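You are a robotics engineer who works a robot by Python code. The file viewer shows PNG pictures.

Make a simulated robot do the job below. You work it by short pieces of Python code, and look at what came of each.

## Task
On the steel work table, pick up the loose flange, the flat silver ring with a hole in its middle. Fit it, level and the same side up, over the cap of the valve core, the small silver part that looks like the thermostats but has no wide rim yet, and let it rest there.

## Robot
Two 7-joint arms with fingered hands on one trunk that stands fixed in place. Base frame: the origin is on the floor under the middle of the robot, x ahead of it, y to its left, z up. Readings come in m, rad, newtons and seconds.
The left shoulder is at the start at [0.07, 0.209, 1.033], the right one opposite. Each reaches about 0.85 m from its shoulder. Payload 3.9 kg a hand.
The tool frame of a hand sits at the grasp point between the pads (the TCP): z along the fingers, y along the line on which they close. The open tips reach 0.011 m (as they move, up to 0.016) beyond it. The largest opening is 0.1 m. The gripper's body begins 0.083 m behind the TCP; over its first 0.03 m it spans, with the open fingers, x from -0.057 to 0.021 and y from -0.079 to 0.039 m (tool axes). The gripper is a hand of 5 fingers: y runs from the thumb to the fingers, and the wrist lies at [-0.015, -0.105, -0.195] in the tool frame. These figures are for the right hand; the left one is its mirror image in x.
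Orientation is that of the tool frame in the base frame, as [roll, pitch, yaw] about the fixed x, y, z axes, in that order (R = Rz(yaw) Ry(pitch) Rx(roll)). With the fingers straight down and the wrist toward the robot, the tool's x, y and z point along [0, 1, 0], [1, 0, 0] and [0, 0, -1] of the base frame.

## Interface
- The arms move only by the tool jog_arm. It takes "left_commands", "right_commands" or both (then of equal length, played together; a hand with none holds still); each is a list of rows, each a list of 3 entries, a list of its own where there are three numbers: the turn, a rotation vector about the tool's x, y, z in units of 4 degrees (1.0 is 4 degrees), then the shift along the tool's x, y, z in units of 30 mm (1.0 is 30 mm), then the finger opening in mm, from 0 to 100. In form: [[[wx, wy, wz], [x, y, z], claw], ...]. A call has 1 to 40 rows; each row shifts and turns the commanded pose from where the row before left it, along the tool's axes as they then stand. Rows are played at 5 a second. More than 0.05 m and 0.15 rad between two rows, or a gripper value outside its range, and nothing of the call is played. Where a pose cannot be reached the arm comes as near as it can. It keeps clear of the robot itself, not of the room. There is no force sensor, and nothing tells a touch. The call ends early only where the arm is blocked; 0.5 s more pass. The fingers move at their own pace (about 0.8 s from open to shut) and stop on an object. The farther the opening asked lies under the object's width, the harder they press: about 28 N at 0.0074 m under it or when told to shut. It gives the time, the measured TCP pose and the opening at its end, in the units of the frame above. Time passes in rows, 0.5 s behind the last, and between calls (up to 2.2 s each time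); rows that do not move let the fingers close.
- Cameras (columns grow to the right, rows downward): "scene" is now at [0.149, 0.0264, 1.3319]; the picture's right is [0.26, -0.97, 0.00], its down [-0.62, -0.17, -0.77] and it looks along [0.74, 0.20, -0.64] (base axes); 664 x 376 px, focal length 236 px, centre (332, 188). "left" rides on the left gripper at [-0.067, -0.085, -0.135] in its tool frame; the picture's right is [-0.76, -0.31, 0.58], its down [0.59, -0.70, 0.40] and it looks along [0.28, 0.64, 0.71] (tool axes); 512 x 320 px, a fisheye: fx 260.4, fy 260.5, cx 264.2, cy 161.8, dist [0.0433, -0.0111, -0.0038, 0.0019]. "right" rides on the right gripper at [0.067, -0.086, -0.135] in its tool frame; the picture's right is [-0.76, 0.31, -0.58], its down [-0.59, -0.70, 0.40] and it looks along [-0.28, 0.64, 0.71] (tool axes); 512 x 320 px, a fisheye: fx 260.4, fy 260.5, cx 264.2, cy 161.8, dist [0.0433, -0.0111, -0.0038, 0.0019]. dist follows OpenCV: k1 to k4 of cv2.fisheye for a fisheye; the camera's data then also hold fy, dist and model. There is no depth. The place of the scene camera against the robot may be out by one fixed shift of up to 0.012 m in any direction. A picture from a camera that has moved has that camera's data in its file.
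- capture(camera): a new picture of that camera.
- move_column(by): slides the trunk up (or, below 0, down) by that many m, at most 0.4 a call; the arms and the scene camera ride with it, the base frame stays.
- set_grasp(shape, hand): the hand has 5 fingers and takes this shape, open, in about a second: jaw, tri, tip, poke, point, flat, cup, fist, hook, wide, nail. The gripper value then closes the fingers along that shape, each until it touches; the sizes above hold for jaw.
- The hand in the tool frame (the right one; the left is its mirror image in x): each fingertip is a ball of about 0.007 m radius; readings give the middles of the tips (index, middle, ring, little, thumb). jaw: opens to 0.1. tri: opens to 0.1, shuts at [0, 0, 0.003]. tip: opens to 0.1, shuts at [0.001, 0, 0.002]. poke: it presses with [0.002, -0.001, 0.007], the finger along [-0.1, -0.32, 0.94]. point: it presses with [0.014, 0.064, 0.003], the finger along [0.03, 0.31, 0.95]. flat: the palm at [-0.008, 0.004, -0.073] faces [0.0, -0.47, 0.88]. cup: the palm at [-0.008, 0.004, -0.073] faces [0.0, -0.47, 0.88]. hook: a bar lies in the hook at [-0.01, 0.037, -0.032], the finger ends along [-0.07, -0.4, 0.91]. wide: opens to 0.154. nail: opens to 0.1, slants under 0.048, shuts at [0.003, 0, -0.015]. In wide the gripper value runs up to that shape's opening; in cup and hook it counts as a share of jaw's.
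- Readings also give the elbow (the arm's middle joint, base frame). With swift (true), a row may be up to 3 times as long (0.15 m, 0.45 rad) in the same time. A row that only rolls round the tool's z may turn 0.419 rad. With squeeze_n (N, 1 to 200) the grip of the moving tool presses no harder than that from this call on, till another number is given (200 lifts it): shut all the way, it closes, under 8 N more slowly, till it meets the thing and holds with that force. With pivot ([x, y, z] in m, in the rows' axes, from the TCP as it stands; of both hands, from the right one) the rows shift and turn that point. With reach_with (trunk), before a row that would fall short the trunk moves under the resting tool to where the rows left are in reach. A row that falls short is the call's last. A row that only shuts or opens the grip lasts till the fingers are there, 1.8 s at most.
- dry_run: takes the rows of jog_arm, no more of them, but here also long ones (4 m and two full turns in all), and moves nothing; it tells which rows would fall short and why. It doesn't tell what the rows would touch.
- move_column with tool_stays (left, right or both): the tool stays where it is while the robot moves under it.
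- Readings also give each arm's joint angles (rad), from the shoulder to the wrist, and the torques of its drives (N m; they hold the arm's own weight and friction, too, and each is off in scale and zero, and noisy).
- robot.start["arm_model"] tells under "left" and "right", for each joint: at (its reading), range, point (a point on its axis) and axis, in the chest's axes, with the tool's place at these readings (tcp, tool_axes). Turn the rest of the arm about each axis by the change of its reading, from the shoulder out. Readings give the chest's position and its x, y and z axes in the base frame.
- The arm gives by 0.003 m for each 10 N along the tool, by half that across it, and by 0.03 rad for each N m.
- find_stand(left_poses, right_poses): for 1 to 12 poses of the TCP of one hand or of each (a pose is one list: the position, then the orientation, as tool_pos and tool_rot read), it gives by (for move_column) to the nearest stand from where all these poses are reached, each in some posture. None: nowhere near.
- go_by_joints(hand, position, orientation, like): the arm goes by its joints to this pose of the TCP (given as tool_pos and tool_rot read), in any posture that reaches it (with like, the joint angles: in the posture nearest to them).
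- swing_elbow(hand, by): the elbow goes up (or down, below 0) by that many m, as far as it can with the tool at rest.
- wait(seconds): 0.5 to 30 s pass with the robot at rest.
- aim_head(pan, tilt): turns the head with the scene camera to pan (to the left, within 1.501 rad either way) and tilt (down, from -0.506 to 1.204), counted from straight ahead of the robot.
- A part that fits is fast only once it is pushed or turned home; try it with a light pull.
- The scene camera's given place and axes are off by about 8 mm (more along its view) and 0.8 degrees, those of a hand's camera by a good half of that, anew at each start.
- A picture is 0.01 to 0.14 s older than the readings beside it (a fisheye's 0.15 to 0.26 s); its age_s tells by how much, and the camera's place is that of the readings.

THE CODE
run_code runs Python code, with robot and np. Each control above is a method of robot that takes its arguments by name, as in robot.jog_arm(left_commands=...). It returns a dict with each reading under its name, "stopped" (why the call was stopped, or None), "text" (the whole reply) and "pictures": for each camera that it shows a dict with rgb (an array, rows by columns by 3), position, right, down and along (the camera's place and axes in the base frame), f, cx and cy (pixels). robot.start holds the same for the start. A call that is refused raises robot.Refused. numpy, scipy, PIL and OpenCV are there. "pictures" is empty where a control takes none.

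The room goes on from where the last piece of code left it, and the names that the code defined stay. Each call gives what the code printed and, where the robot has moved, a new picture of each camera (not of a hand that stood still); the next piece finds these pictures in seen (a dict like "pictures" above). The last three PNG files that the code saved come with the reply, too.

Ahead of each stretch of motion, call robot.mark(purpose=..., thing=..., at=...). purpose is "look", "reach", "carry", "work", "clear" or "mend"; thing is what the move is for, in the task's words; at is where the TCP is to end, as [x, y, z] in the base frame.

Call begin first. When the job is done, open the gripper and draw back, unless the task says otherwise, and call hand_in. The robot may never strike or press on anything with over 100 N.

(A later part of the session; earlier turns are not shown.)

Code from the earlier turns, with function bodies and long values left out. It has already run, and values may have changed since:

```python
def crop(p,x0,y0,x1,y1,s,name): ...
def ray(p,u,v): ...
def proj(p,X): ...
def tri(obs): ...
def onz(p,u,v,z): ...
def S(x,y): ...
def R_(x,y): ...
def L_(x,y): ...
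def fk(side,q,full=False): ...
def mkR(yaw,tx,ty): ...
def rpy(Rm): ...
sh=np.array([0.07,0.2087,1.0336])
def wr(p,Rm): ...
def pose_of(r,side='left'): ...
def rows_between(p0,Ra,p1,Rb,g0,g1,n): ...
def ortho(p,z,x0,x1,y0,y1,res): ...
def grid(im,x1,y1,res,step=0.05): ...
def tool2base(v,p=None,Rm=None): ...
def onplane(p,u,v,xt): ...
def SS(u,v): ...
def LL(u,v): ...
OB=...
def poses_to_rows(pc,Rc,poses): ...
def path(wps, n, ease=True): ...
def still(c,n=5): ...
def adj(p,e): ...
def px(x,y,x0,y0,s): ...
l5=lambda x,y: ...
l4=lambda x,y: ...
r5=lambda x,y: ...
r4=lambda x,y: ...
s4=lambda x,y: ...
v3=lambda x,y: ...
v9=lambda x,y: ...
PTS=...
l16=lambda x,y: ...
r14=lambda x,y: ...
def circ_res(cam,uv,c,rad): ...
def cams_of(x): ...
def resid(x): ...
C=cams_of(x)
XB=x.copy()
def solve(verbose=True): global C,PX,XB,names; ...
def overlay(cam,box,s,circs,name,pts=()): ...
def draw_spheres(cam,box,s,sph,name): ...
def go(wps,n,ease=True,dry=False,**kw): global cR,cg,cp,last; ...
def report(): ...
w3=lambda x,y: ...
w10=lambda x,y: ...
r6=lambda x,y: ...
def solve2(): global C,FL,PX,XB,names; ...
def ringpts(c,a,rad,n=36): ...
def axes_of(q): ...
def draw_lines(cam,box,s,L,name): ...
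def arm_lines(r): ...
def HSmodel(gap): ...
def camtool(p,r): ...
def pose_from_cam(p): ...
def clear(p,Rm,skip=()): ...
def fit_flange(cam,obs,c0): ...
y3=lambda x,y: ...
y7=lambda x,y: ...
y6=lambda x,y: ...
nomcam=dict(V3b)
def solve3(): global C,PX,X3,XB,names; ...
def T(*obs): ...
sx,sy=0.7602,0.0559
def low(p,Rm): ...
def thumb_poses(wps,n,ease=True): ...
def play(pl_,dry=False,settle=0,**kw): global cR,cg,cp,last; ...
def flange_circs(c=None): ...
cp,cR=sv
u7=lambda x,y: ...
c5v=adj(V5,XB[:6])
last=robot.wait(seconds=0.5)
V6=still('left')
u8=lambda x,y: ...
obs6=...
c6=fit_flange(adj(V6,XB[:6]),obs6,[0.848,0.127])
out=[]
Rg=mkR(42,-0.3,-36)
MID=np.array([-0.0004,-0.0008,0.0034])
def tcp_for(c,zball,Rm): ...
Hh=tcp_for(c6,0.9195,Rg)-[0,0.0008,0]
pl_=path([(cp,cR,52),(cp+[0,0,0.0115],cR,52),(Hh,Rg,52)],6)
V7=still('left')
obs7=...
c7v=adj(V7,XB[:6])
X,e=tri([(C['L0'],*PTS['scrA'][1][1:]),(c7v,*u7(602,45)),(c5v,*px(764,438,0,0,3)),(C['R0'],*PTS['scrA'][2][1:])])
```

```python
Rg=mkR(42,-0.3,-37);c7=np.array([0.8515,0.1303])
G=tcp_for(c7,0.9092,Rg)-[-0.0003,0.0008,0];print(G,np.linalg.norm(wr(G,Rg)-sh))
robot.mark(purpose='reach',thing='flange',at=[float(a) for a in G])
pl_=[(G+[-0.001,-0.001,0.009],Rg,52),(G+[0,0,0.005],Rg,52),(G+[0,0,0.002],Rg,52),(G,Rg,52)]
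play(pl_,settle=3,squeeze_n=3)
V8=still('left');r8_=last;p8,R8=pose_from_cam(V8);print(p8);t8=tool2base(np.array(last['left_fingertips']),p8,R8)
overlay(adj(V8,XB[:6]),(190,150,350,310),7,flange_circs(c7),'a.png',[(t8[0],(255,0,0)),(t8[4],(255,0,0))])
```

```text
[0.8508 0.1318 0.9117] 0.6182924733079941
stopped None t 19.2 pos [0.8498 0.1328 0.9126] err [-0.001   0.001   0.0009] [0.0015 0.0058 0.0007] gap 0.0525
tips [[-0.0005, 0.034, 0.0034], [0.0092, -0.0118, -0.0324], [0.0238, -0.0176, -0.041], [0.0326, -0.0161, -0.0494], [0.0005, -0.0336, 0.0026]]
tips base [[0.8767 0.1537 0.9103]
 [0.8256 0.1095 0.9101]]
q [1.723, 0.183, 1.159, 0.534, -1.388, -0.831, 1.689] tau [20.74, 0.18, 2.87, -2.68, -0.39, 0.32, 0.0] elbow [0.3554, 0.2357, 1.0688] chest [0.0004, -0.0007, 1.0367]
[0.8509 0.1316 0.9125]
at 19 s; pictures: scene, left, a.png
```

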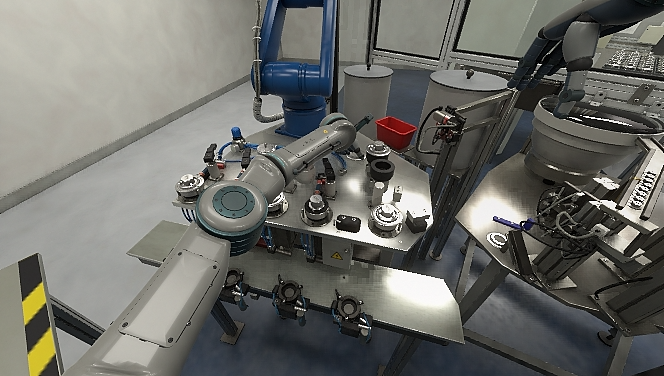

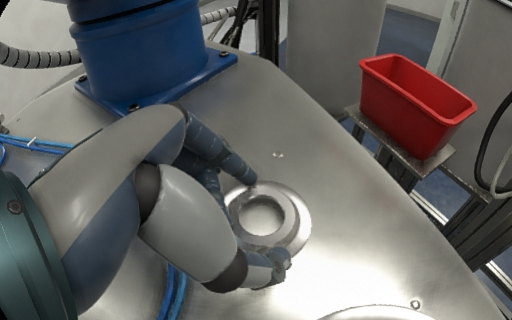

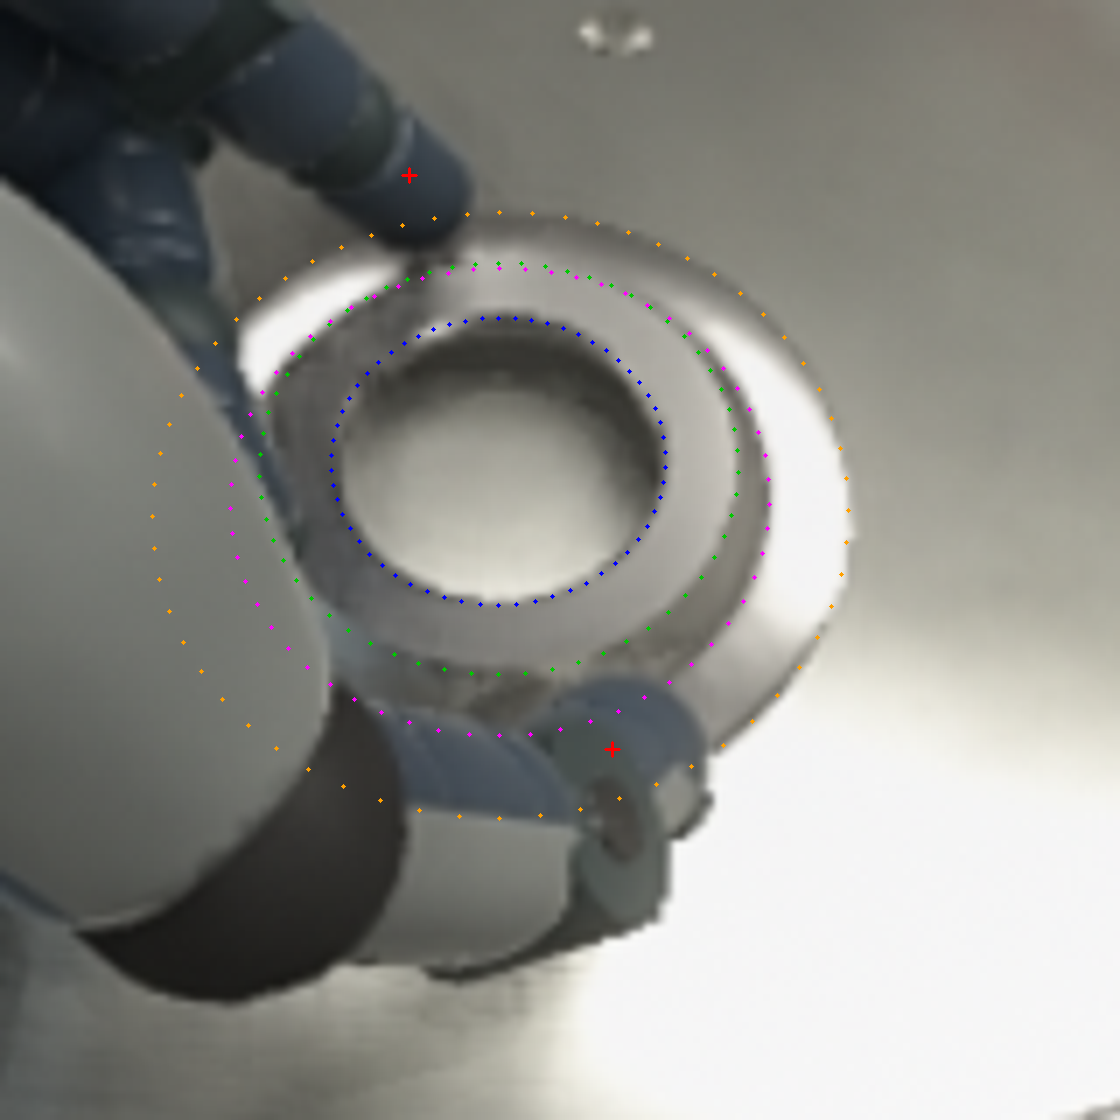

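```python
play([(cp,cR,0)],squeeze_n=4)
V9=still('left');r9_=last;p9,R9=pose_from_cam(V9);print(p9);t9=tool2base(np.array(last['left_fingertips']),p9,R9)
overlay(adj(V9,XB[:6]),(190,150,350,310),7,flange_circs(c7),'a.png',[(t9[0],(255,0,0)),(t9[4],(255,0,0))])
```

```text
stopped None t 19.9 pos [0.8498 0.1332 0.9131] err [-0.001   0.0014  0.0014] [0.0015 0.0058 0.0007] gap 0.0493
tips [[-0.0012, 0.0309, 0.0036], [0.0092, -0.0118, -0.0324], [0.0238, -0.0176, -0.041], [0.0326, -0.0161, -0.0494], [-0.0014, -0.0344, 0.0026]]
tips base [[0.8749 0.1515 0.9111]
 [0.826  0.1082 0.9117]]
q [1.723, 0.183, 1.159, 0.534, -1.388, -0.831, 1.689] tau [19.76, -0.29, 3.0, -2.37, -0.16, 0.14, -0.04] elbow [0.3567, 0.2387, 1.0683] chest [0.0003, -0.0006, 1.0367]
[0.8509 0.132  0.913 ]
at 20 s; pictures: scene, left, a.png
```

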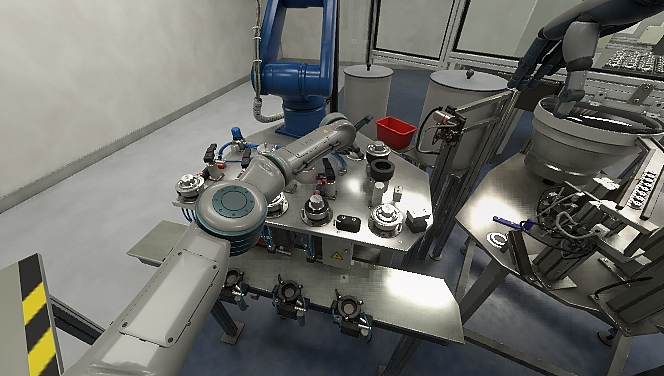

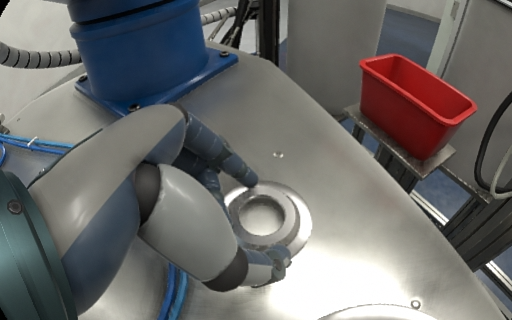

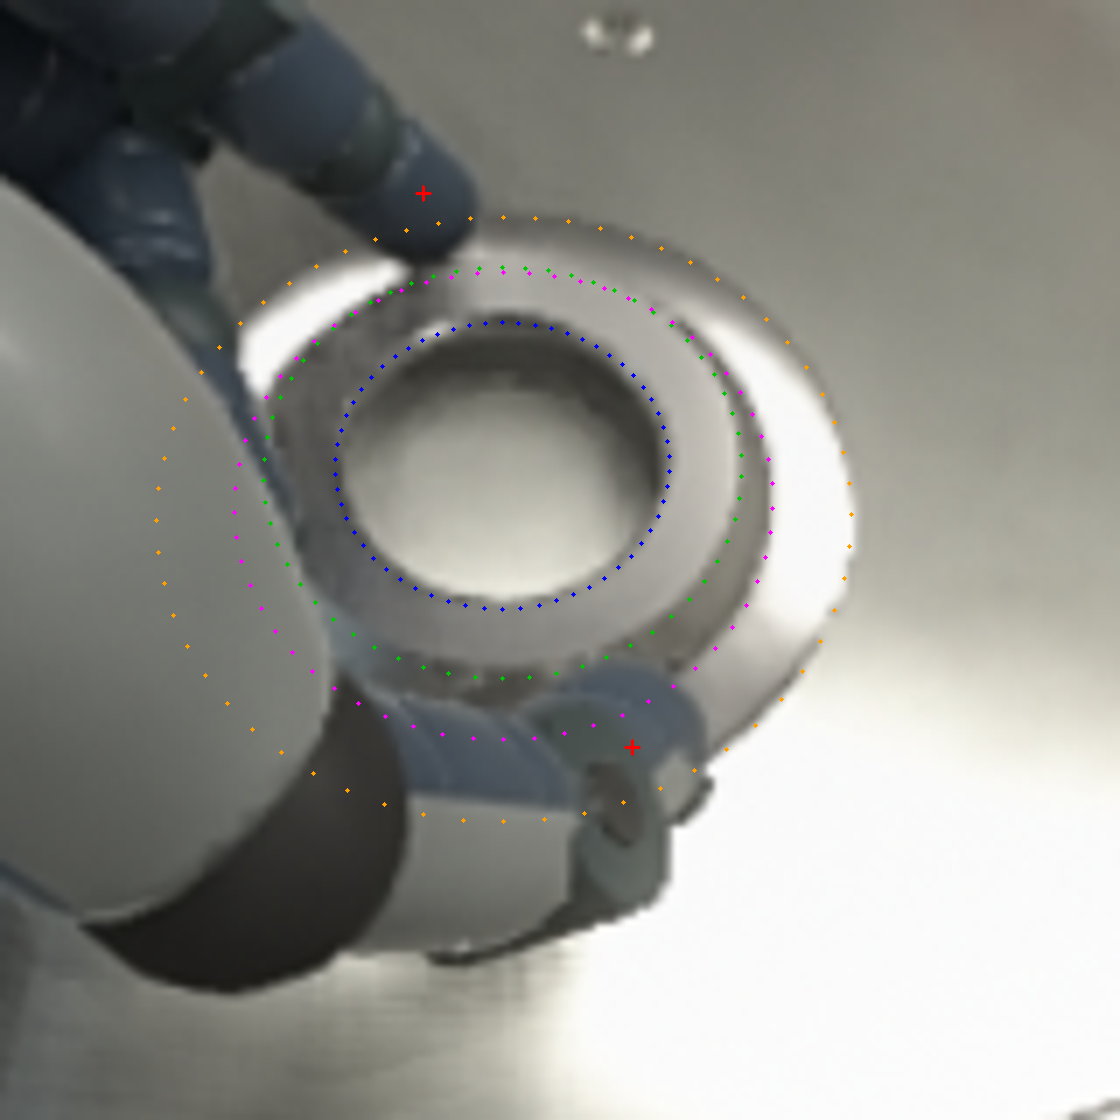

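```python
robot.mark(purpose='carry',thing='flange',at=[0.5475,0.1713,0.945])
b0=cp.copy()
play([(b0+[0,0,dz],cR,0) for dz in [0.003,0.007,0.010]],settle=1)
V10=still('left');r10_=last;p10,R10=pose_from_cam(V10);print(p10)
overlay(adj(V10,XB[:6]),(190,150,350,310),7,flange_circs(c7),'a.png');crop(V10,190,150,350,310,7,'b.png')
```

```text
stopped None t 21.2 pos [0.8511 0.1339 0.922 ] err [0.0003 0.0021 0.0003] [ 0.0029  0.0058 -0.0001] gap 0.0281
tips [[-0.0002, 0.0188, 0.003], [0.008, -0.0127, -0.0317], [0.0227, -0.0175, -0.0413], [0.0326, -0.0161, -0.0494], [0.0004, -0.0221, 0.0031]]
tips base [[0.8664 0.145  0.9198]
 [0.8357 0.118  0.9192]]
q [1.73, 0.171, 1.169, 0.508, -1.363, -0.848, 1.665] tau [21.33, -0.33, 3.52, -3.34, -0.27, 0.41, 0.02] elbow [0.3568, 0.2316, 1.0703] chest [0.0006, -0.0005, 1.0366]
[0.8516 0.1315 0.9208]
at 22 s; pictures: scene, left, a.png, b.png
```

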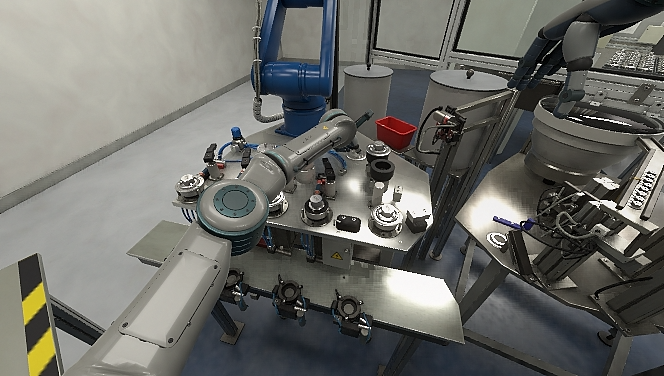

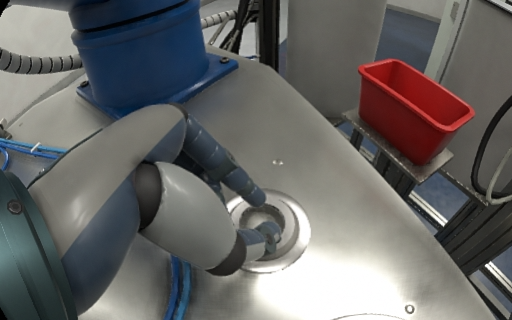

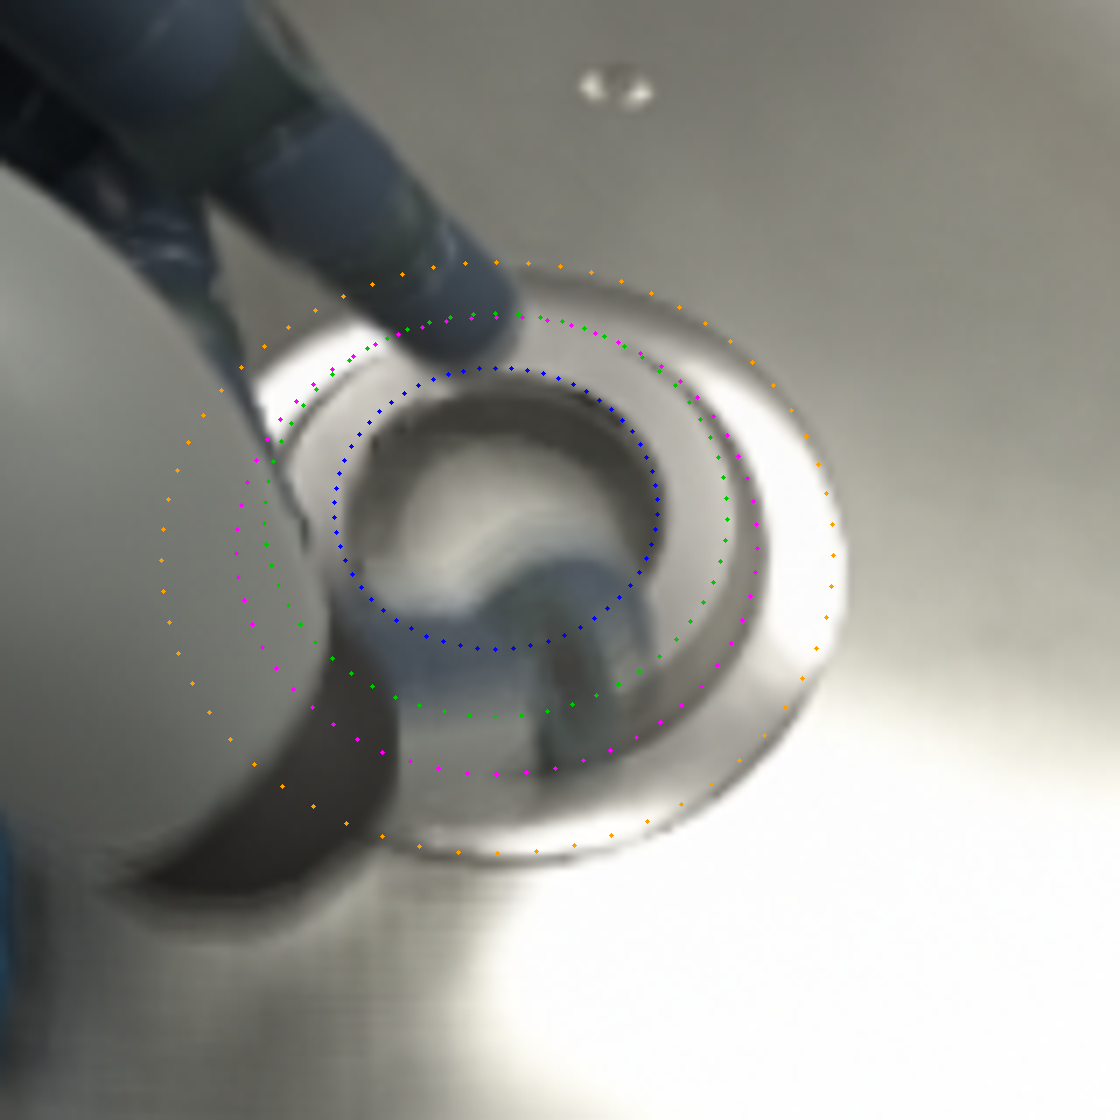

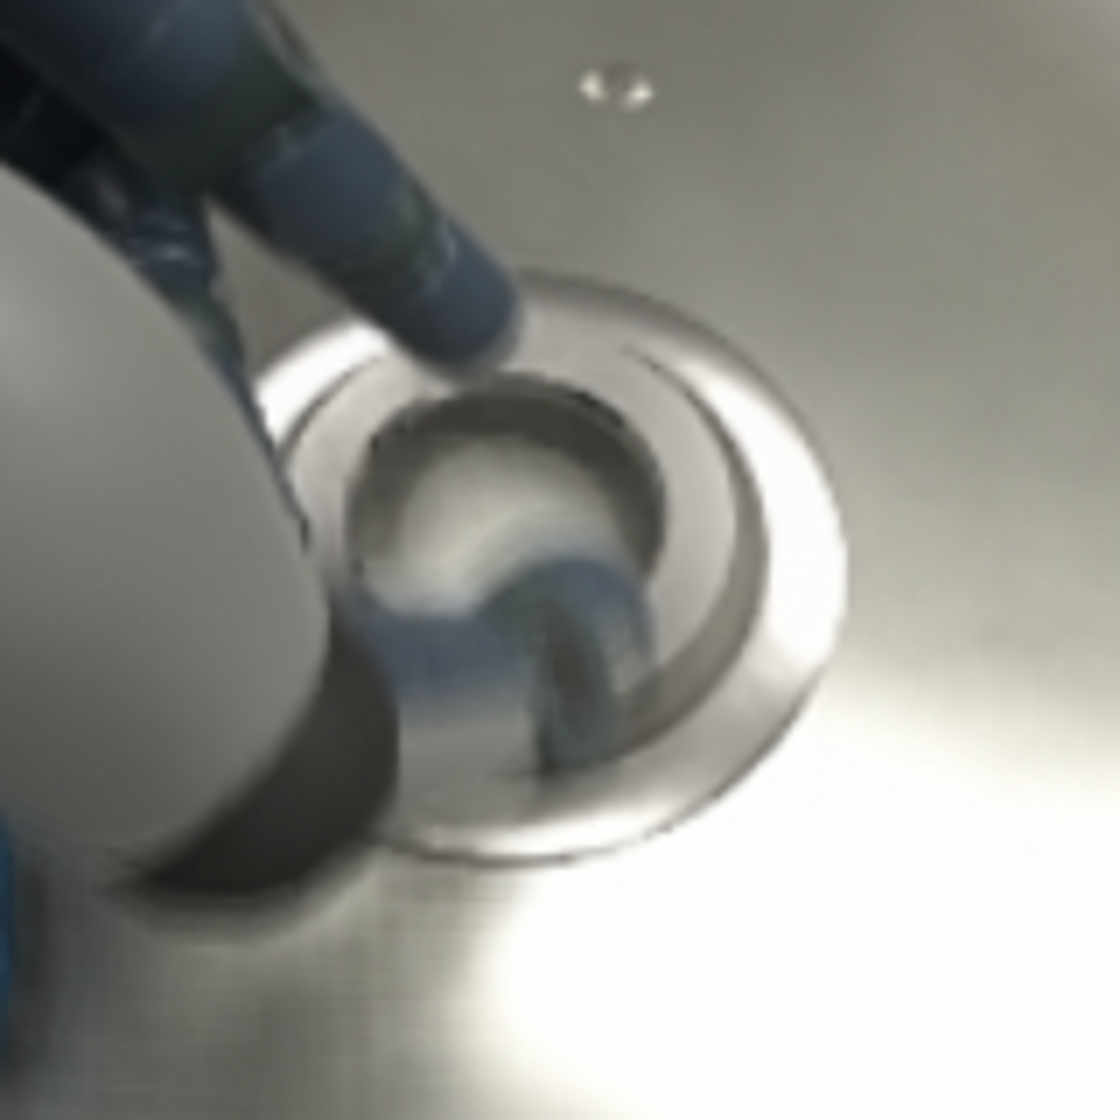

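```python
robot.mark(purpose='mend',thing='flange',at=[float(a) for a in cp])
last=robot.set_grasp(shape='nail',hand='left');cg=100;report()
V11=still('left');VR11=still('right')
crop(V11,150,110,330,320,5,'a.png');crop(VR11,100,10,190,100,11,'b.png')
```

```text
stopped None t 22.9 pos [0.8511 0.1335 0.922 ] err [0.0003 0.0017 0.0003] [ 0.0029  0.0058 -0.0001] gap 0.0986
tips [[-0.0008, 0.0542, 0.0004], [0.008, -0.0127, -0.0317], [0.0227, -0.0175, -0.0413], [0.0326, -0.0161, -0.0494], [0.0001, -0.0547, 0.0041]]
tips base [[0.892  0.169  0.9223]
 [0.812  0.0952 0.9185]]
q [1.73, 0.171, 1.169, 0.508, -1.365, -0.848, 1.665] tau [21.54, -0.16, 3.37, -3.17, -0.39, 0.51, 0.02] elbow [0.3568, 0.2316, 1.0703] chest [0.0006, -0.0006, 1.0366]
at 23 s; pictures: scene, left, a.png, b.png
```

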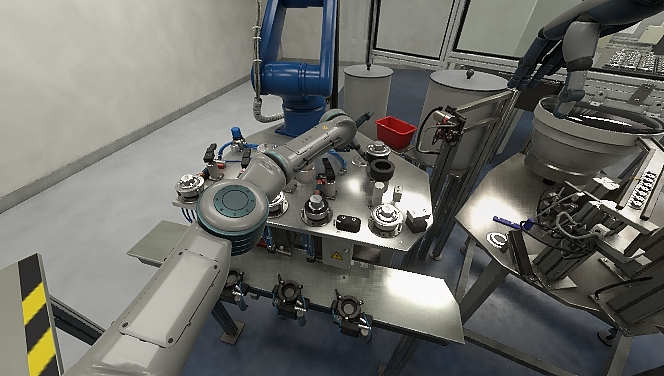

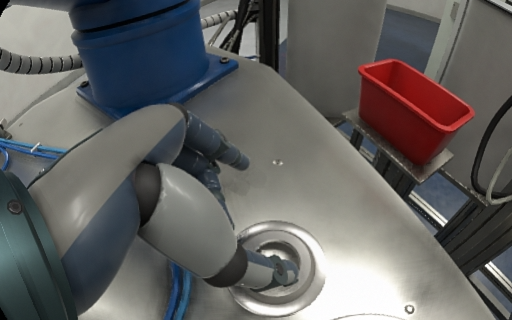

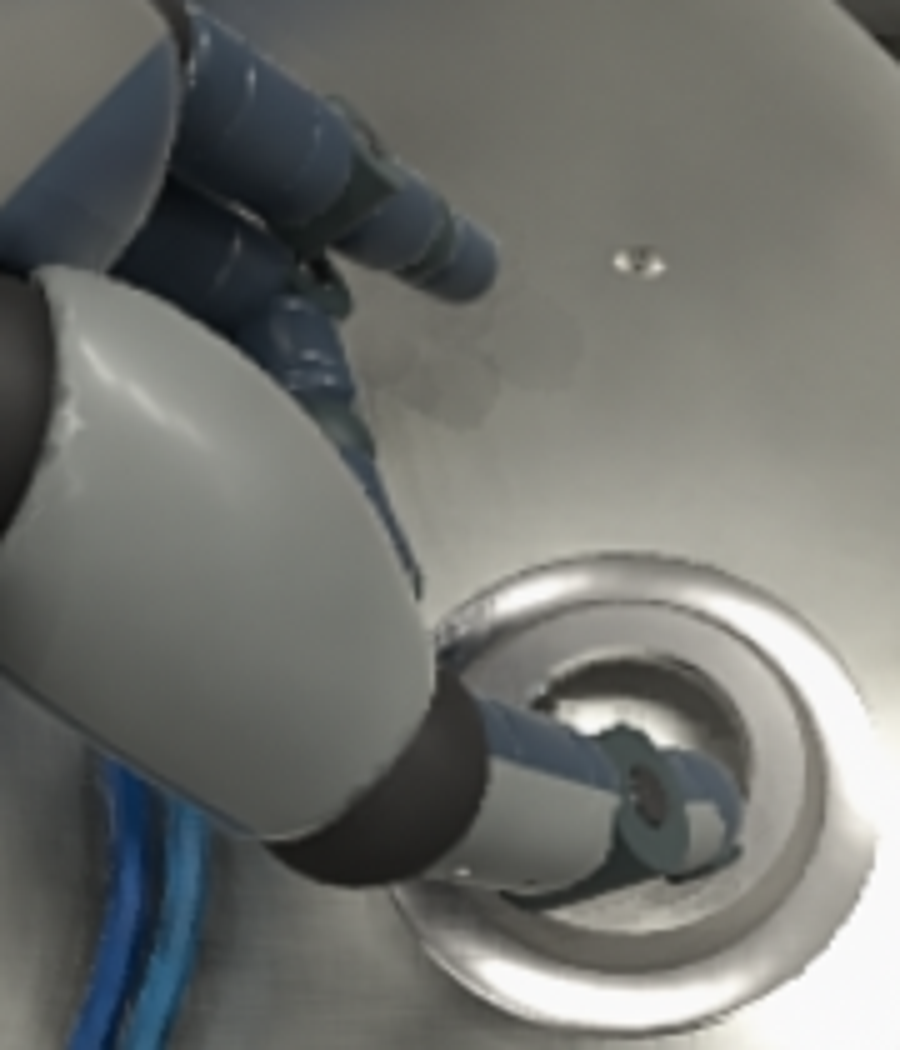

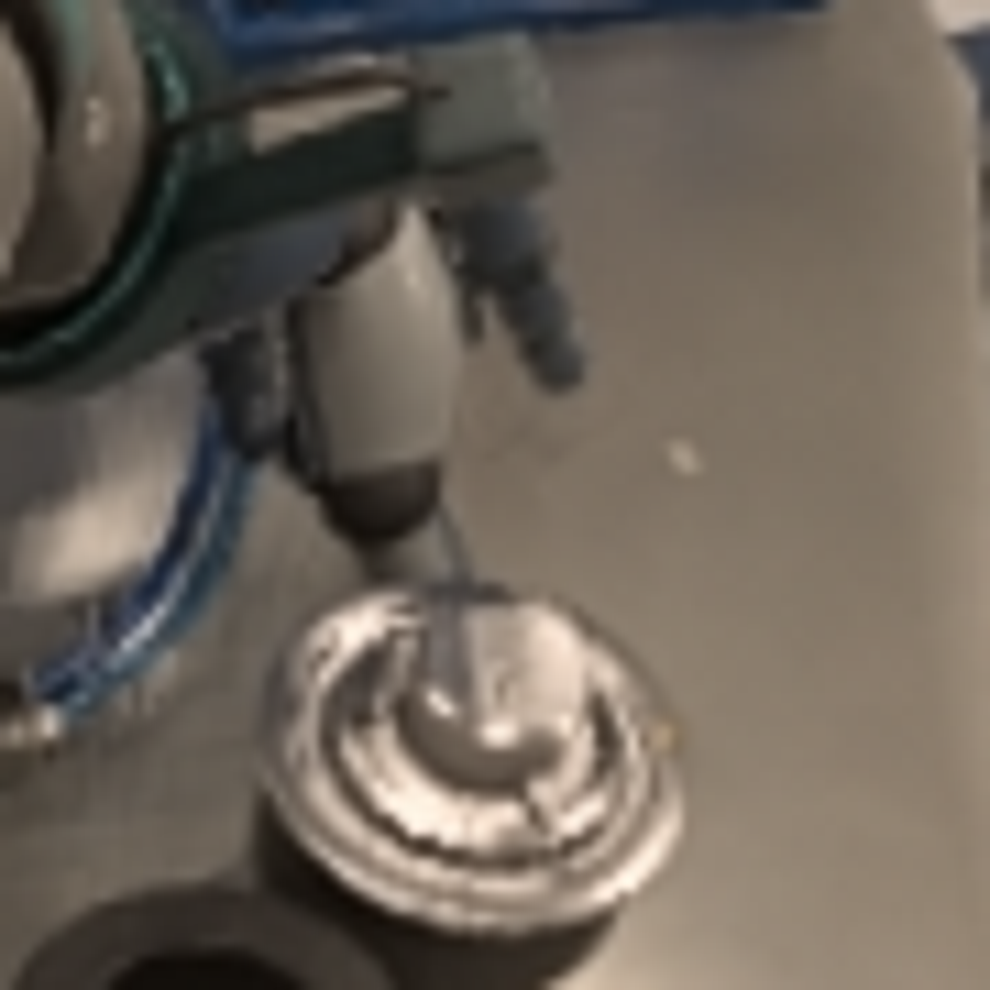

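```python
last=robot.wait(seconds=0.5);report()
V12=still('left');VR12=still('right');r12_=last
crop(V12,210,210,350,320,8,'a.png');crop(V12,170,110,270,190,10,'b.png');crop(V12,255,260,315,315,16,'c.png')
```

```text
stopped None t 23.4 pos [0.8511 0.1335 0.9219] err [0.0003 0.0017 0.0002] [ 0.0029  0.0058 -0.0001] gap 0.0988
tips [[-0.0009, 0.0551, -0.0004], [0.008, -0.0127, -0.0317], [0.0227, -0.0175, -0.0413], [0.0326, -0.0161, -0.0494], [-0.0005, -0.0581, 0.0031]]
tips base [[0.8924 0.1699 0.9229]
 [0.8094 0.093  0.9195]]
q [1.73, 0.171, 1.169, 0.508, -1.365, -0.848, 1.665] tau [21.79, -0.19, 3.26, -3.19, -0.35, 0.5, 0.03] elbow [0.3568, 0.2316, 1.0703] chest [0.0006, -0.0006, 1.0367]
at 23 s; pictures: scene, a.png, b.png, c.png
```

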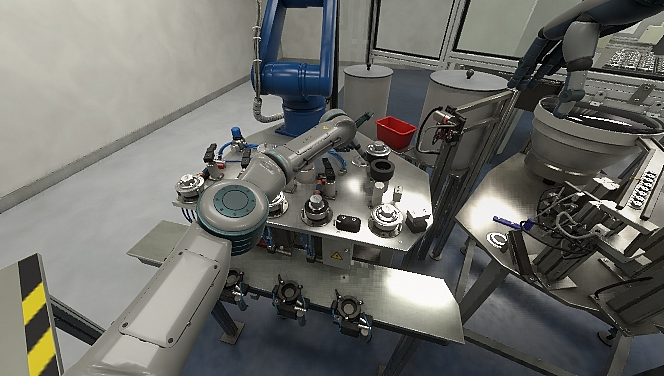

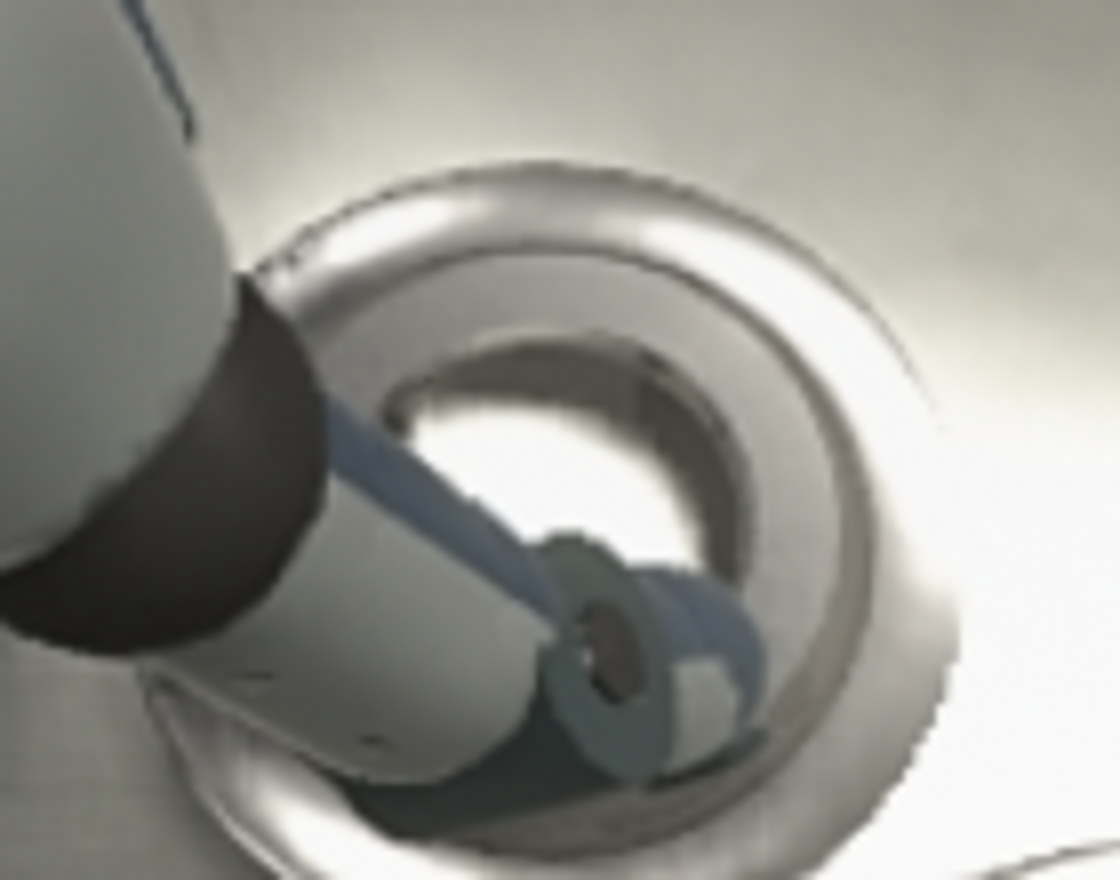

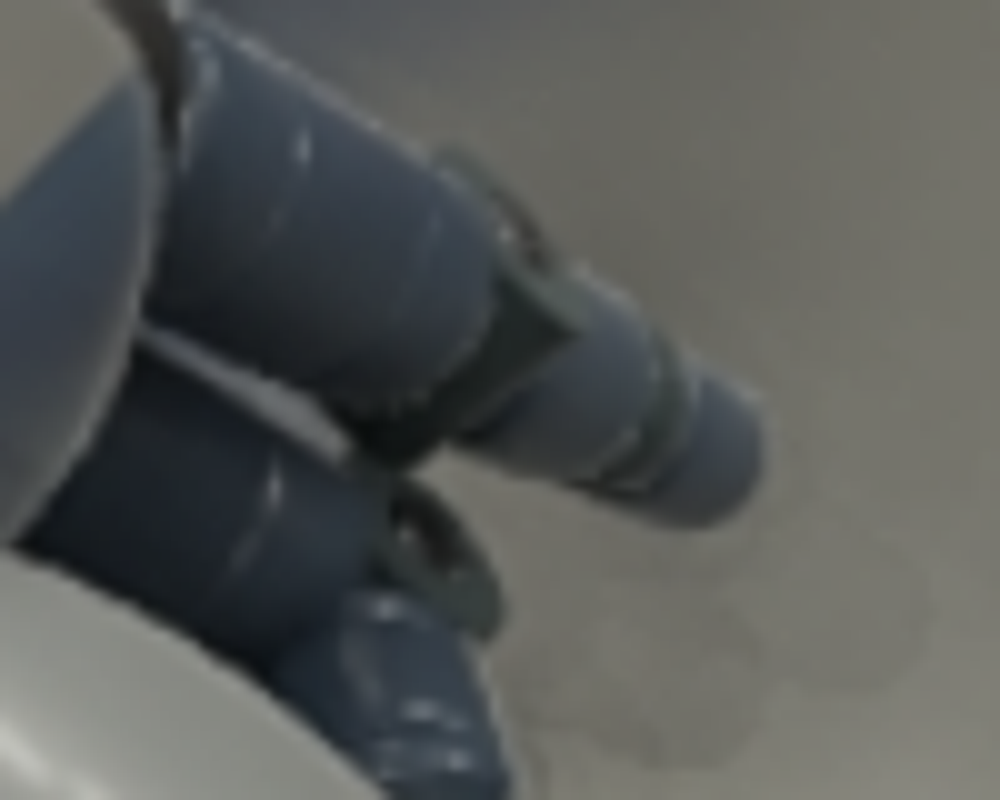

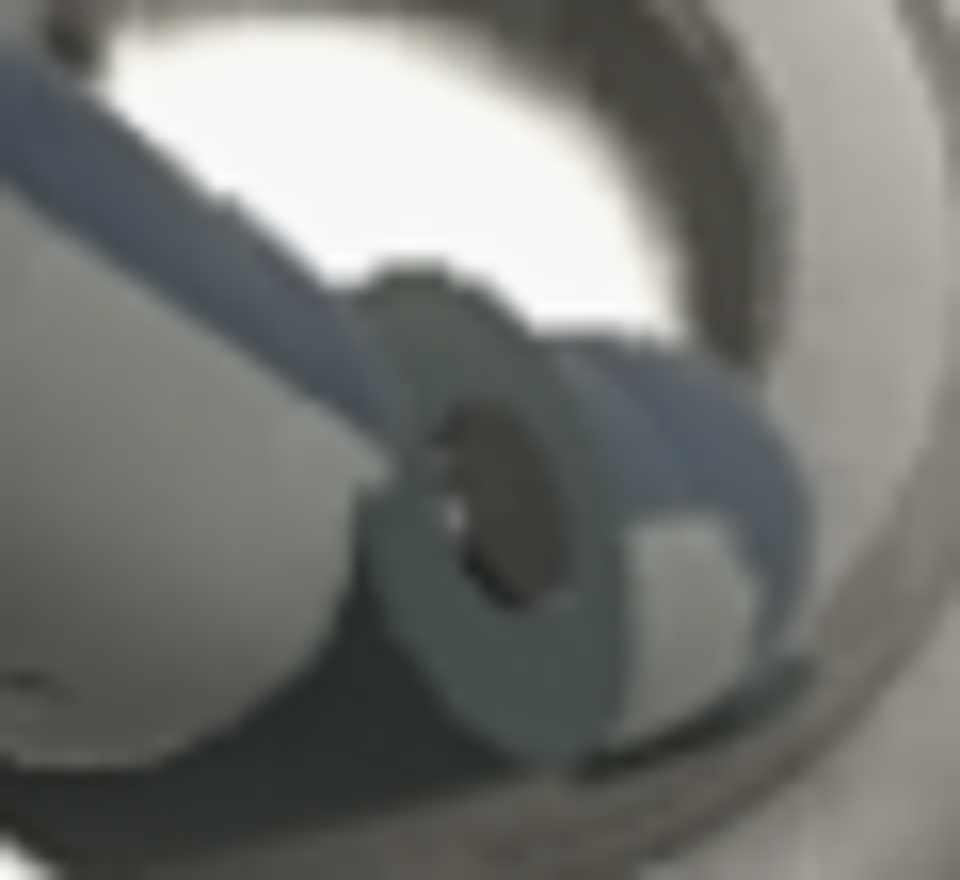

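```python
u8=lambda x,y:px(x,y,210,210,8)
obs12={'hole':[u8(*a) for a in [(382,415),(420,372),(500,338),(580,332),(660,355),(720,410),(752,480),(752,560)]],
'outtop':[u8(*a) for a in [(255,270),(340,205),(440,170),(540,160),(650,175),(760,222),(860,300),(925,395)]],
'outbot':[u8(*a) for a in [(958,640),(925,740),(870,820),(145,700),(195,790),(270,870)]],
'hubtop':[u8(*a) for a in [(340,335),(430,275),(540,252),(650,268),(750,330),(815,420),(842,520),(835,620),(790,700)]],
'hubbase':[u8(*a) for a in [(660,265),(770,330),(850,435),(873,540),(850,655),(780,760),(680,830),(560,860),(460,845)]]}
c12=fit_flange(adj(V12,XB[:6]),obs12,[0.82,0.105])
print(np.hypot(*(c12-sh[:2])),np.hypot(*(c12-[sx,sy])))
```

```text
free z [ 0.8212  0.1045 -0.0011] 0.44494092556969306 fixed z [0.8208 0.1045] 0.457408595903365
0.7579809083264359 0.0776604393915819
at 23 s; pictures: none, as the robot has not moved
```

```python
tc=adj(nomcam,XB[:6])
def tplane(u,v,xt):
    d=ray(tc,u,v);return tc['position']+d*(xt-tc['position'][0])/d[0]
print('thumb IP',tplane(*px(612,650,210,210,8),-0.009),'MCP',tplane(*px(215,520,210,210,8),-0.006),'nail',tplane(*px(815,665,255,260,16),-0.004),tplane(*px(815,665,255,260,16),0.004),'idx pip',tplane(*px(510,230,170,110,10),-0.012))
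def HSnail(gap):
    y=gap/2+0.007;L=HSmodel(gap)
    L[0]=[-0.003,y,-0.014,0.007];L[1]=[-0.003,-y,-0.014,0.007];L[2]=[-0.002,-y-0.023,-0.024,0.012];L[3]=[0,-0.046,-0.054,0.014];L[12]=[-0.004,0.052,-0.043,0.009]
    return L
for i,(x_,y_) in enumerate([(0.732,0.151),(0.748,0.149)]):OB['hb%d'%i]=(x_,y_,0.012,0.913)
OB['nut']=(0.742,0.075,0.01,0.94)
HS=HSnail(0.04);MN=np.array([-0.003,0,-0.014]);out=[]
for yaw in range(-24,22,3):
  for b in range(0,-22,-2):
    for back in [0.028,0.032]:
      Rm=mkR(yaw,0,b);M=np.r_[c12-back*Rm[:2,1],0.9095];p=M-Rm@MN;d=np.linalg.norm(wr(p,Rm)-sh-[0,0,0.003])
      if d<0.623:out.append((clear(p,Rm)[0][0],yaw,b,back,round(d,4),clear(p,Rm)[:3]))
for o in sorted(out)[::-1][:8]:print(o)
print()
for o in sorted([o for o in out if o[2]>=-10])[::-1][:5]:print(o)
```

```text
thumb IP [-0.009  -0.0606 -0.0201] MCP [-0.006  -0.0526 -0.0497] nail [-0.004  -0.0649  0.0064] [ 0.004  -0.0621  0.0235] idx pip [-0.012   0.0429 -0.0359]
(0.0146, -3, -10, 0.032, np.float64(0.6203), [(0.0146, 'nut', 2), (0.0146, 'stand', 15), (0.0153, 'hb1', 2)])
(0.0144, -3, -12, 0.032, np.float64(0.62), [(0.0144, 'hose0', 7), (0.0146, 'hose2', 11), (0.0149, 'hb1', 2)])
(0.0127, -3, -14, 0.032, np.float64(0.6198), [(0.0127, 'hose2', 11), (0.0132, 'hose0', 7), (0.0136, 'hose1', 7)])
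(0.012, -3, -8, 0.032, np.float64(0.6206), [(0.012, 'stand', 15), (0.0143, 'nut', 2), (0.0156, 'hb1', 2)])
(0.0115, -6, -8, 0.032, np.float64(0.6228), [(0.0115, 'hb1', 2), (0.0131, 'hb0', 2), (0.014, 'stand', 15)])
(0.0113, -6, -6, 0.032, np.float64(0.6228), [(0.0113, 'stand', 15), (0.0118, 'hb1', 2), (0.0135, 'hb0', 2)])
(0.0111, -6, -10, 0.032, np.float64(0.6229), [(0.0111, 'hb1', 2), (0.0128, 'hb0', 2), (0.0151, 'hose1', 7)])
(0.011, 0, -14, 0.032, np.float64(0.6169), [(0.011, 'nut', 2), (0.0128, 'hose2', 11), (0.0132, 'hose0', 7)])

(0.0146, -3, -10, 0.032, np.float64(0.6203), [(0.0146, 'nut', 2), (0.0146, 'stand', 15), (0.0153, 'hb1', 2)])
(0.012, -3, -8, 0.032, np.float64(0.6206), [(0.012, 'stand', 15), (0.0143, 'nut', 2), (0.0156, 'hb1', 2)])
(0.0115, -6, -8, 0.032, np.float64(0.6228), [(0.0115, 'hb1', 2), (0.0131, 'hb0', 2), (0.014, 'stand', 15)])
(0.0113, -6, -6, 0.032, np.float64(0.6228), [(0.0113, 'stand', 15), (0.0118, 'hb1', 2), (0.0135, 'hb0', 2)])
(0.0111, -6, -10, 0.032, np.float64(0.6229), [(0.0111, 'hb1', 2), (0.0128, 'hb0', 2), (0.0151, 'hose1', 7)])
at 23 s; pictures: none, as the robot has not moved
```

```python
Rn=mkR(-2,0,-10)
Mh=np.r_[c12-0.031*Rn[:2,1]+[0,0.001],0.927];Hn=Mh-Rn@MN;print(Hn)
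pl_=path([(cp,cR,100),(cp+[-0.002,0.001,0.011],cR,96),(np.array([0.815,0.126,0.935]),mkR(18,0,-24),60),(Hn,Rn,40)],13)
for p,Rm,g in pl_:
    HS=HSnail(g/1000) if g<60 else HSmodel(g/1000)
    print(p,round(g),np.linalg.norm(wr(p,Rm)-sh).round(4),clear(p,Rm)[0],low(p,Rm)[:3])
print(robot.dry_run(left_commands=poses_to_rows(cp,cR,pl_))['text'])
```

```text
[0.7898 0.1071 0.9127]
[0.8491 0.1328 0.9322] 97 0.6177 (0.0085, 'standcup', 2) [0.9223 0.9226 0.9359]
[0.846  0.1327 0.9333] 92 0.6176 (0.0096, 'standcup', 2) [0.9235 0.9233 0.9369]
[0.8415 0.1322 0.9339] 87 0.6176 (0.0112, 'standcup', 2) [0.9242 0.9238 0.9377]
[0.8356 0.1313 0.9344] 81 0.6176 (0.0131, 'standcup', 2) [0.9247 0.9242 0.9386]
[0.8288 0.1298 0.9348] 74 0.6179 (0.0153, 'standcup', 2) [0.9249 0.9246 0.9395]
[0.8216 0.128  0.935 ] 67 0.619 (0.0177, 'standcup', 2) [0.9247 0.9249 0.9404]
[0.815 0.126 0.935] 60 0.6213 (0.0199, 'standcup', 2) [0.9243 0.9253 0.9413]
[0.8091 0.1234 0.9335] 56 0.6214 (0.018, 'standcup', 2) [0.9409 0.9404 0.9442]
[0.8037 0.1199 0.9298] 51 0.6215 (0.0186, 'standcup', 2) [0.9374 0.9367 0.9407]
[0.799  0.1161 0.925 ] 48 0.6216 (0.0185, 'standcup', 2) [0.9326 0.932  0.9361]
[0.795  0.1125 0.92  ] 44 0.6219 (0.0169, 'nut', 2) [0.9276 0.9271 0.9315]
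[0.7919 0.1093 0.9158] 42 0.6221 (0.0152, 'nut', 2) [0.9232 0.923  0.9275]
[0.7898 0.1071 0.9127] 40 0.6223 (0.0131, 'stand', 4) [0.92   0.92   0.9247]
every row is in reach
left fingertips at the last pose, as now bent (base frame): [[0.845, 0.106, 0.913], [0.779, 0.122, 0.943], [0.774, 0.139, 0.95], [0.776, 0.15, 0.956], [0.732, 0.11, 0.91]]
at 23 s; pictures: scene
```

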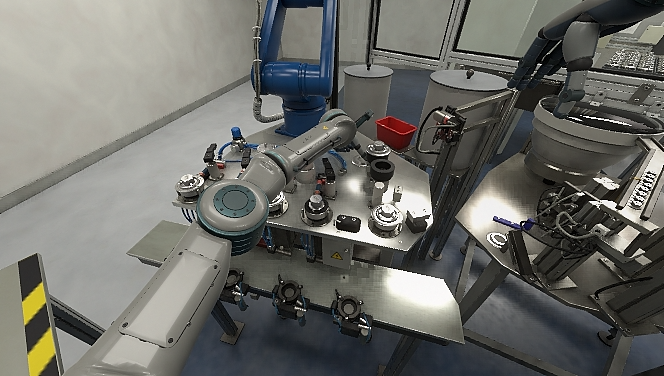

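```python
Hn=np.array([0.788,0.109,0.924])
pl_=path([(cp,cR,100),(cp+[-0.002,0.001,0.011],cR,96),(np.array([0.815,0.126,0.935]),mkR(18,0,-24),60),(Hn,Rn,40)],12)
robot.mark(purpose='reach',thing='flange',at=[0.79,0.107,0.897])
play(pl_,settle=2)
V13=still('left');VR13=still('right');r13_=last;p13,R13=pose_from_cam(V13);print(p13);t13=tool2base(np.array(last['left_fingertips']),p13,R13)
overlay(adj(V13,XB[:6]),(170,120,370,320),5,flange_circs(c12),'a.png',[(t13[0],(255,0,0)),(t13[4],(255,0,0))]);crop(VR13,60,0,190,110,8,'b.png')
```

```text
stopped None t 26.3 pos [0.7875 0.1099 0.925 ] err [-0.0005  0.0009  0.001 ] [0.0039 0.0005 0.0019] gap 0.0385
tips [[-0.0022, 0.0257, -0.0144], [0.0081, -0.0135, -0.0331], [0.022, -0.0175, -0.042], [0.0325, -0.0158, -0.0507], [-0.0013, -0.0275, -0.0137]]
tips base [[0.8132 0.1093 0.9395]
 [0.7601 0.112  0.9388]]
q [1.735, 0.169, 1.428, 0.457, -1.089, -1.178, 0.632] tau [21.9, 0.14, 3.33, -1.25, 0.01, 0.51, 0.08] elbow [0.3566, 0.2277, 1.0775] chest [-0.0005, -0.0006, 1.0348]
[0.7875 0.1097 0.9241]
at 26 s; pictures: scene, left, a.png, b.png
```

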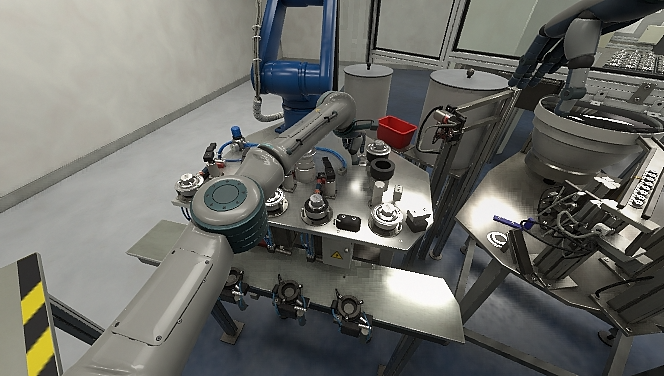

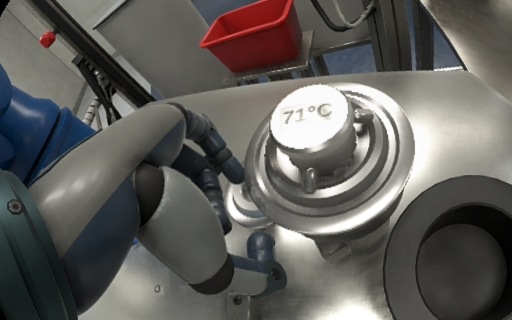

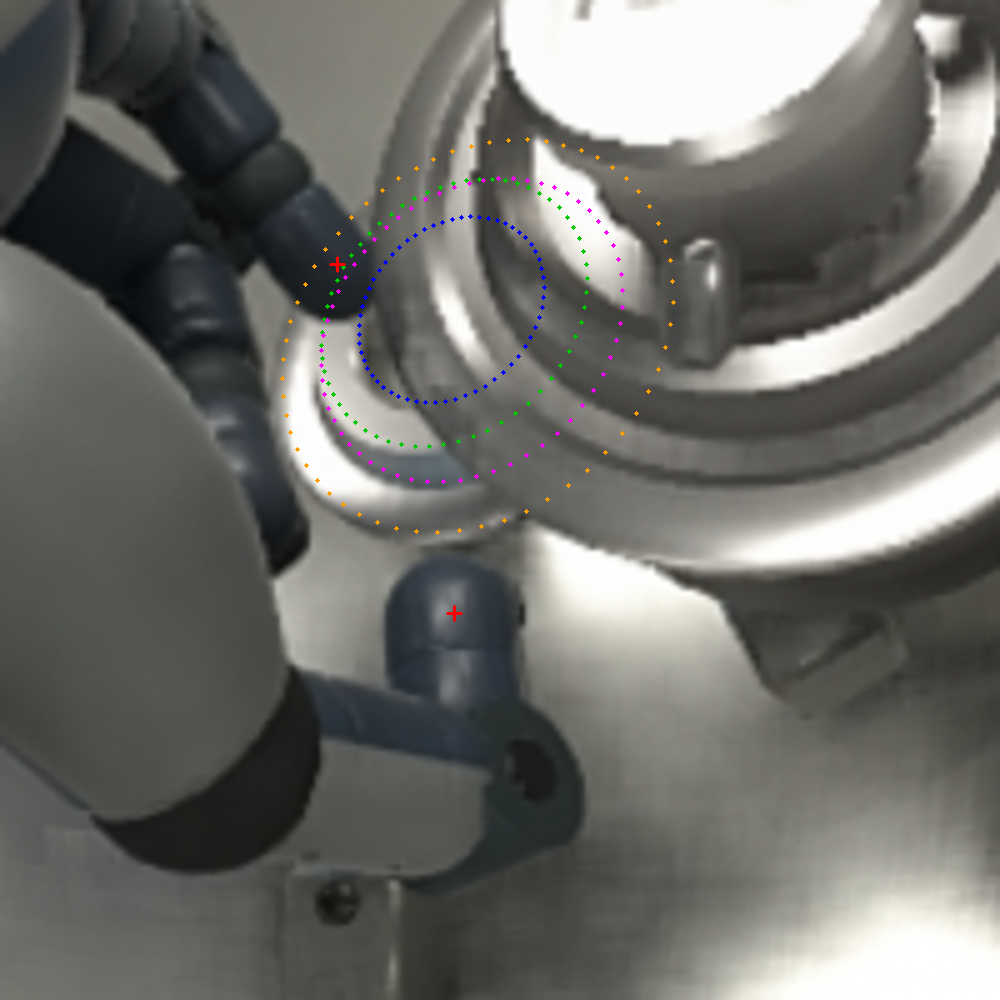

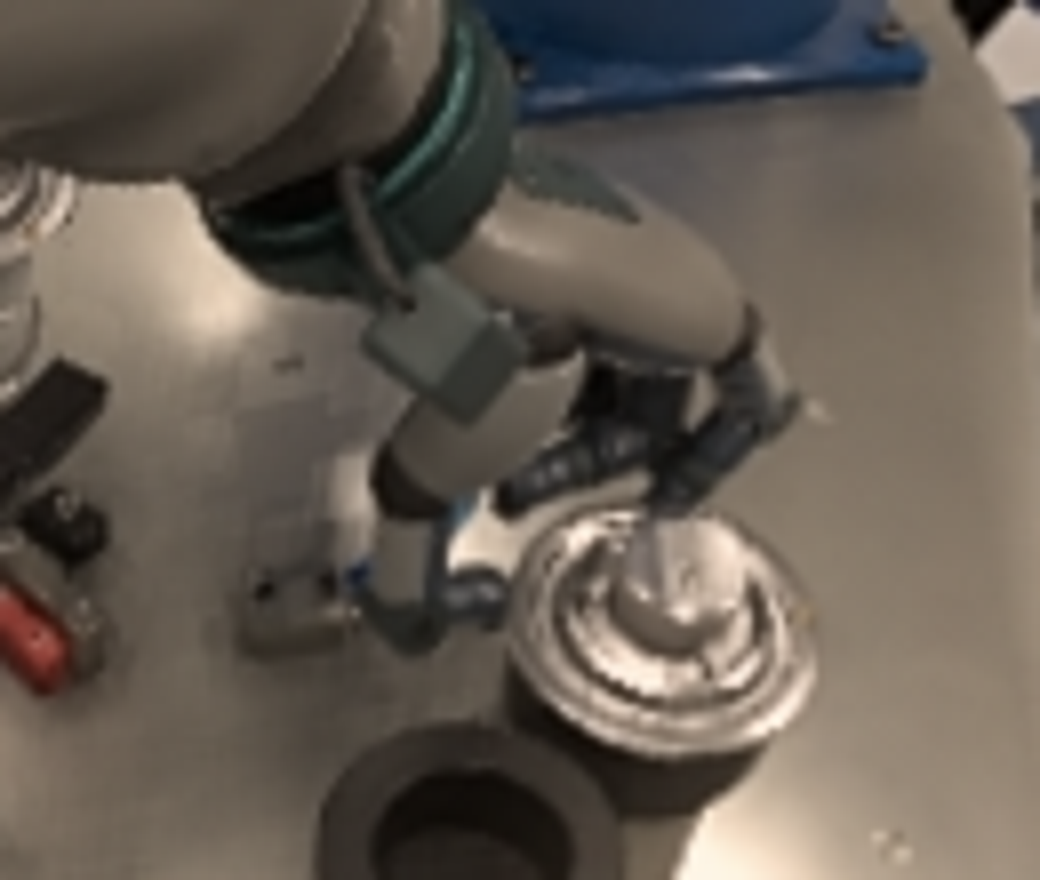

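```python
u5=lambda x,y:px(x,y,170,120,5)
ip=tplane(*u5(530,770),-0.0105);dip=tplane(*u5(268,180),-0.003);print('thumb IP',ip,'tip',tplane(*u5(452,622),-0.0013),'MCP',tplane(*u5(230,790),-0.005),'idx DIP',dip,'tip',tplane(*u5(330,272),-0.002))
tt13=np.array(r13_['left_fingertips'])
print('slants',np.degrees(np.arctan2(tt13[4,1]-ip[1],tt13[4,2]-ip[2])),np.degrees(np.arctan2(dip[1]-tt13[0,1],tt13[0,2]-dip[2])))
obs13={'outbot':[u5(*a) for a in [(300,480),(350,522),(420,542),(480,535)]],'outtop':[u5(*a) for a in [(283,360),(280,410)]],'hubtop':[u5(*a) for a in [(320,375),(345,428),(400,452)]],'hubbase':[u5(*a) for a in [(345,455),(400,485),(460,487)]],'hole':[u5(*a) for a in [(352,350),(375,392),(405,407)]]}
c13=fit_flange(adj(V13,XB[:6]),obs13,c12)
c13v=adj(V13,XB[:6]);print('block',onz(c13v,*u5(400,880),0.91),onz(c13v,*u5(395,995),0.91),onz(c13v,*u5(285,875),0.91),'nut',onz(c13v,*u5(810,712),0.925),onz(c13v,*u5(745,660),0.925))
crop(V13,225,215,305,305,11,'a.png');crop(V13,180,100,260,200,10,'b.png')
```

```text
thumb IP [-0.0105 -0.0524 -0.0265] tip [-0.0013 -0.0288 -0.0149] MCP [-0.005  -0.0545 -0.0614] idx DIP [-0.003   0.0345 -0.0265] tip [-0.002   0.0234 -0.0166]
slants 62.68764604026764 36.0432896217907
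free z [ 0.8216  0.1067 -0.0021] 0.5389291397392564 fixed z [0.8202 0.1059] 0.5531998524069677
block [0.7429 0.1423 0.91  ] [0.7289 0.1486 0.91  ] [0.7505 0.1586 0.91  ] nut [0.7339 0.083  0.925 ] [0.7429 0.0867 0.925 ]
at 26 s; pictures: a.png, b.png
```

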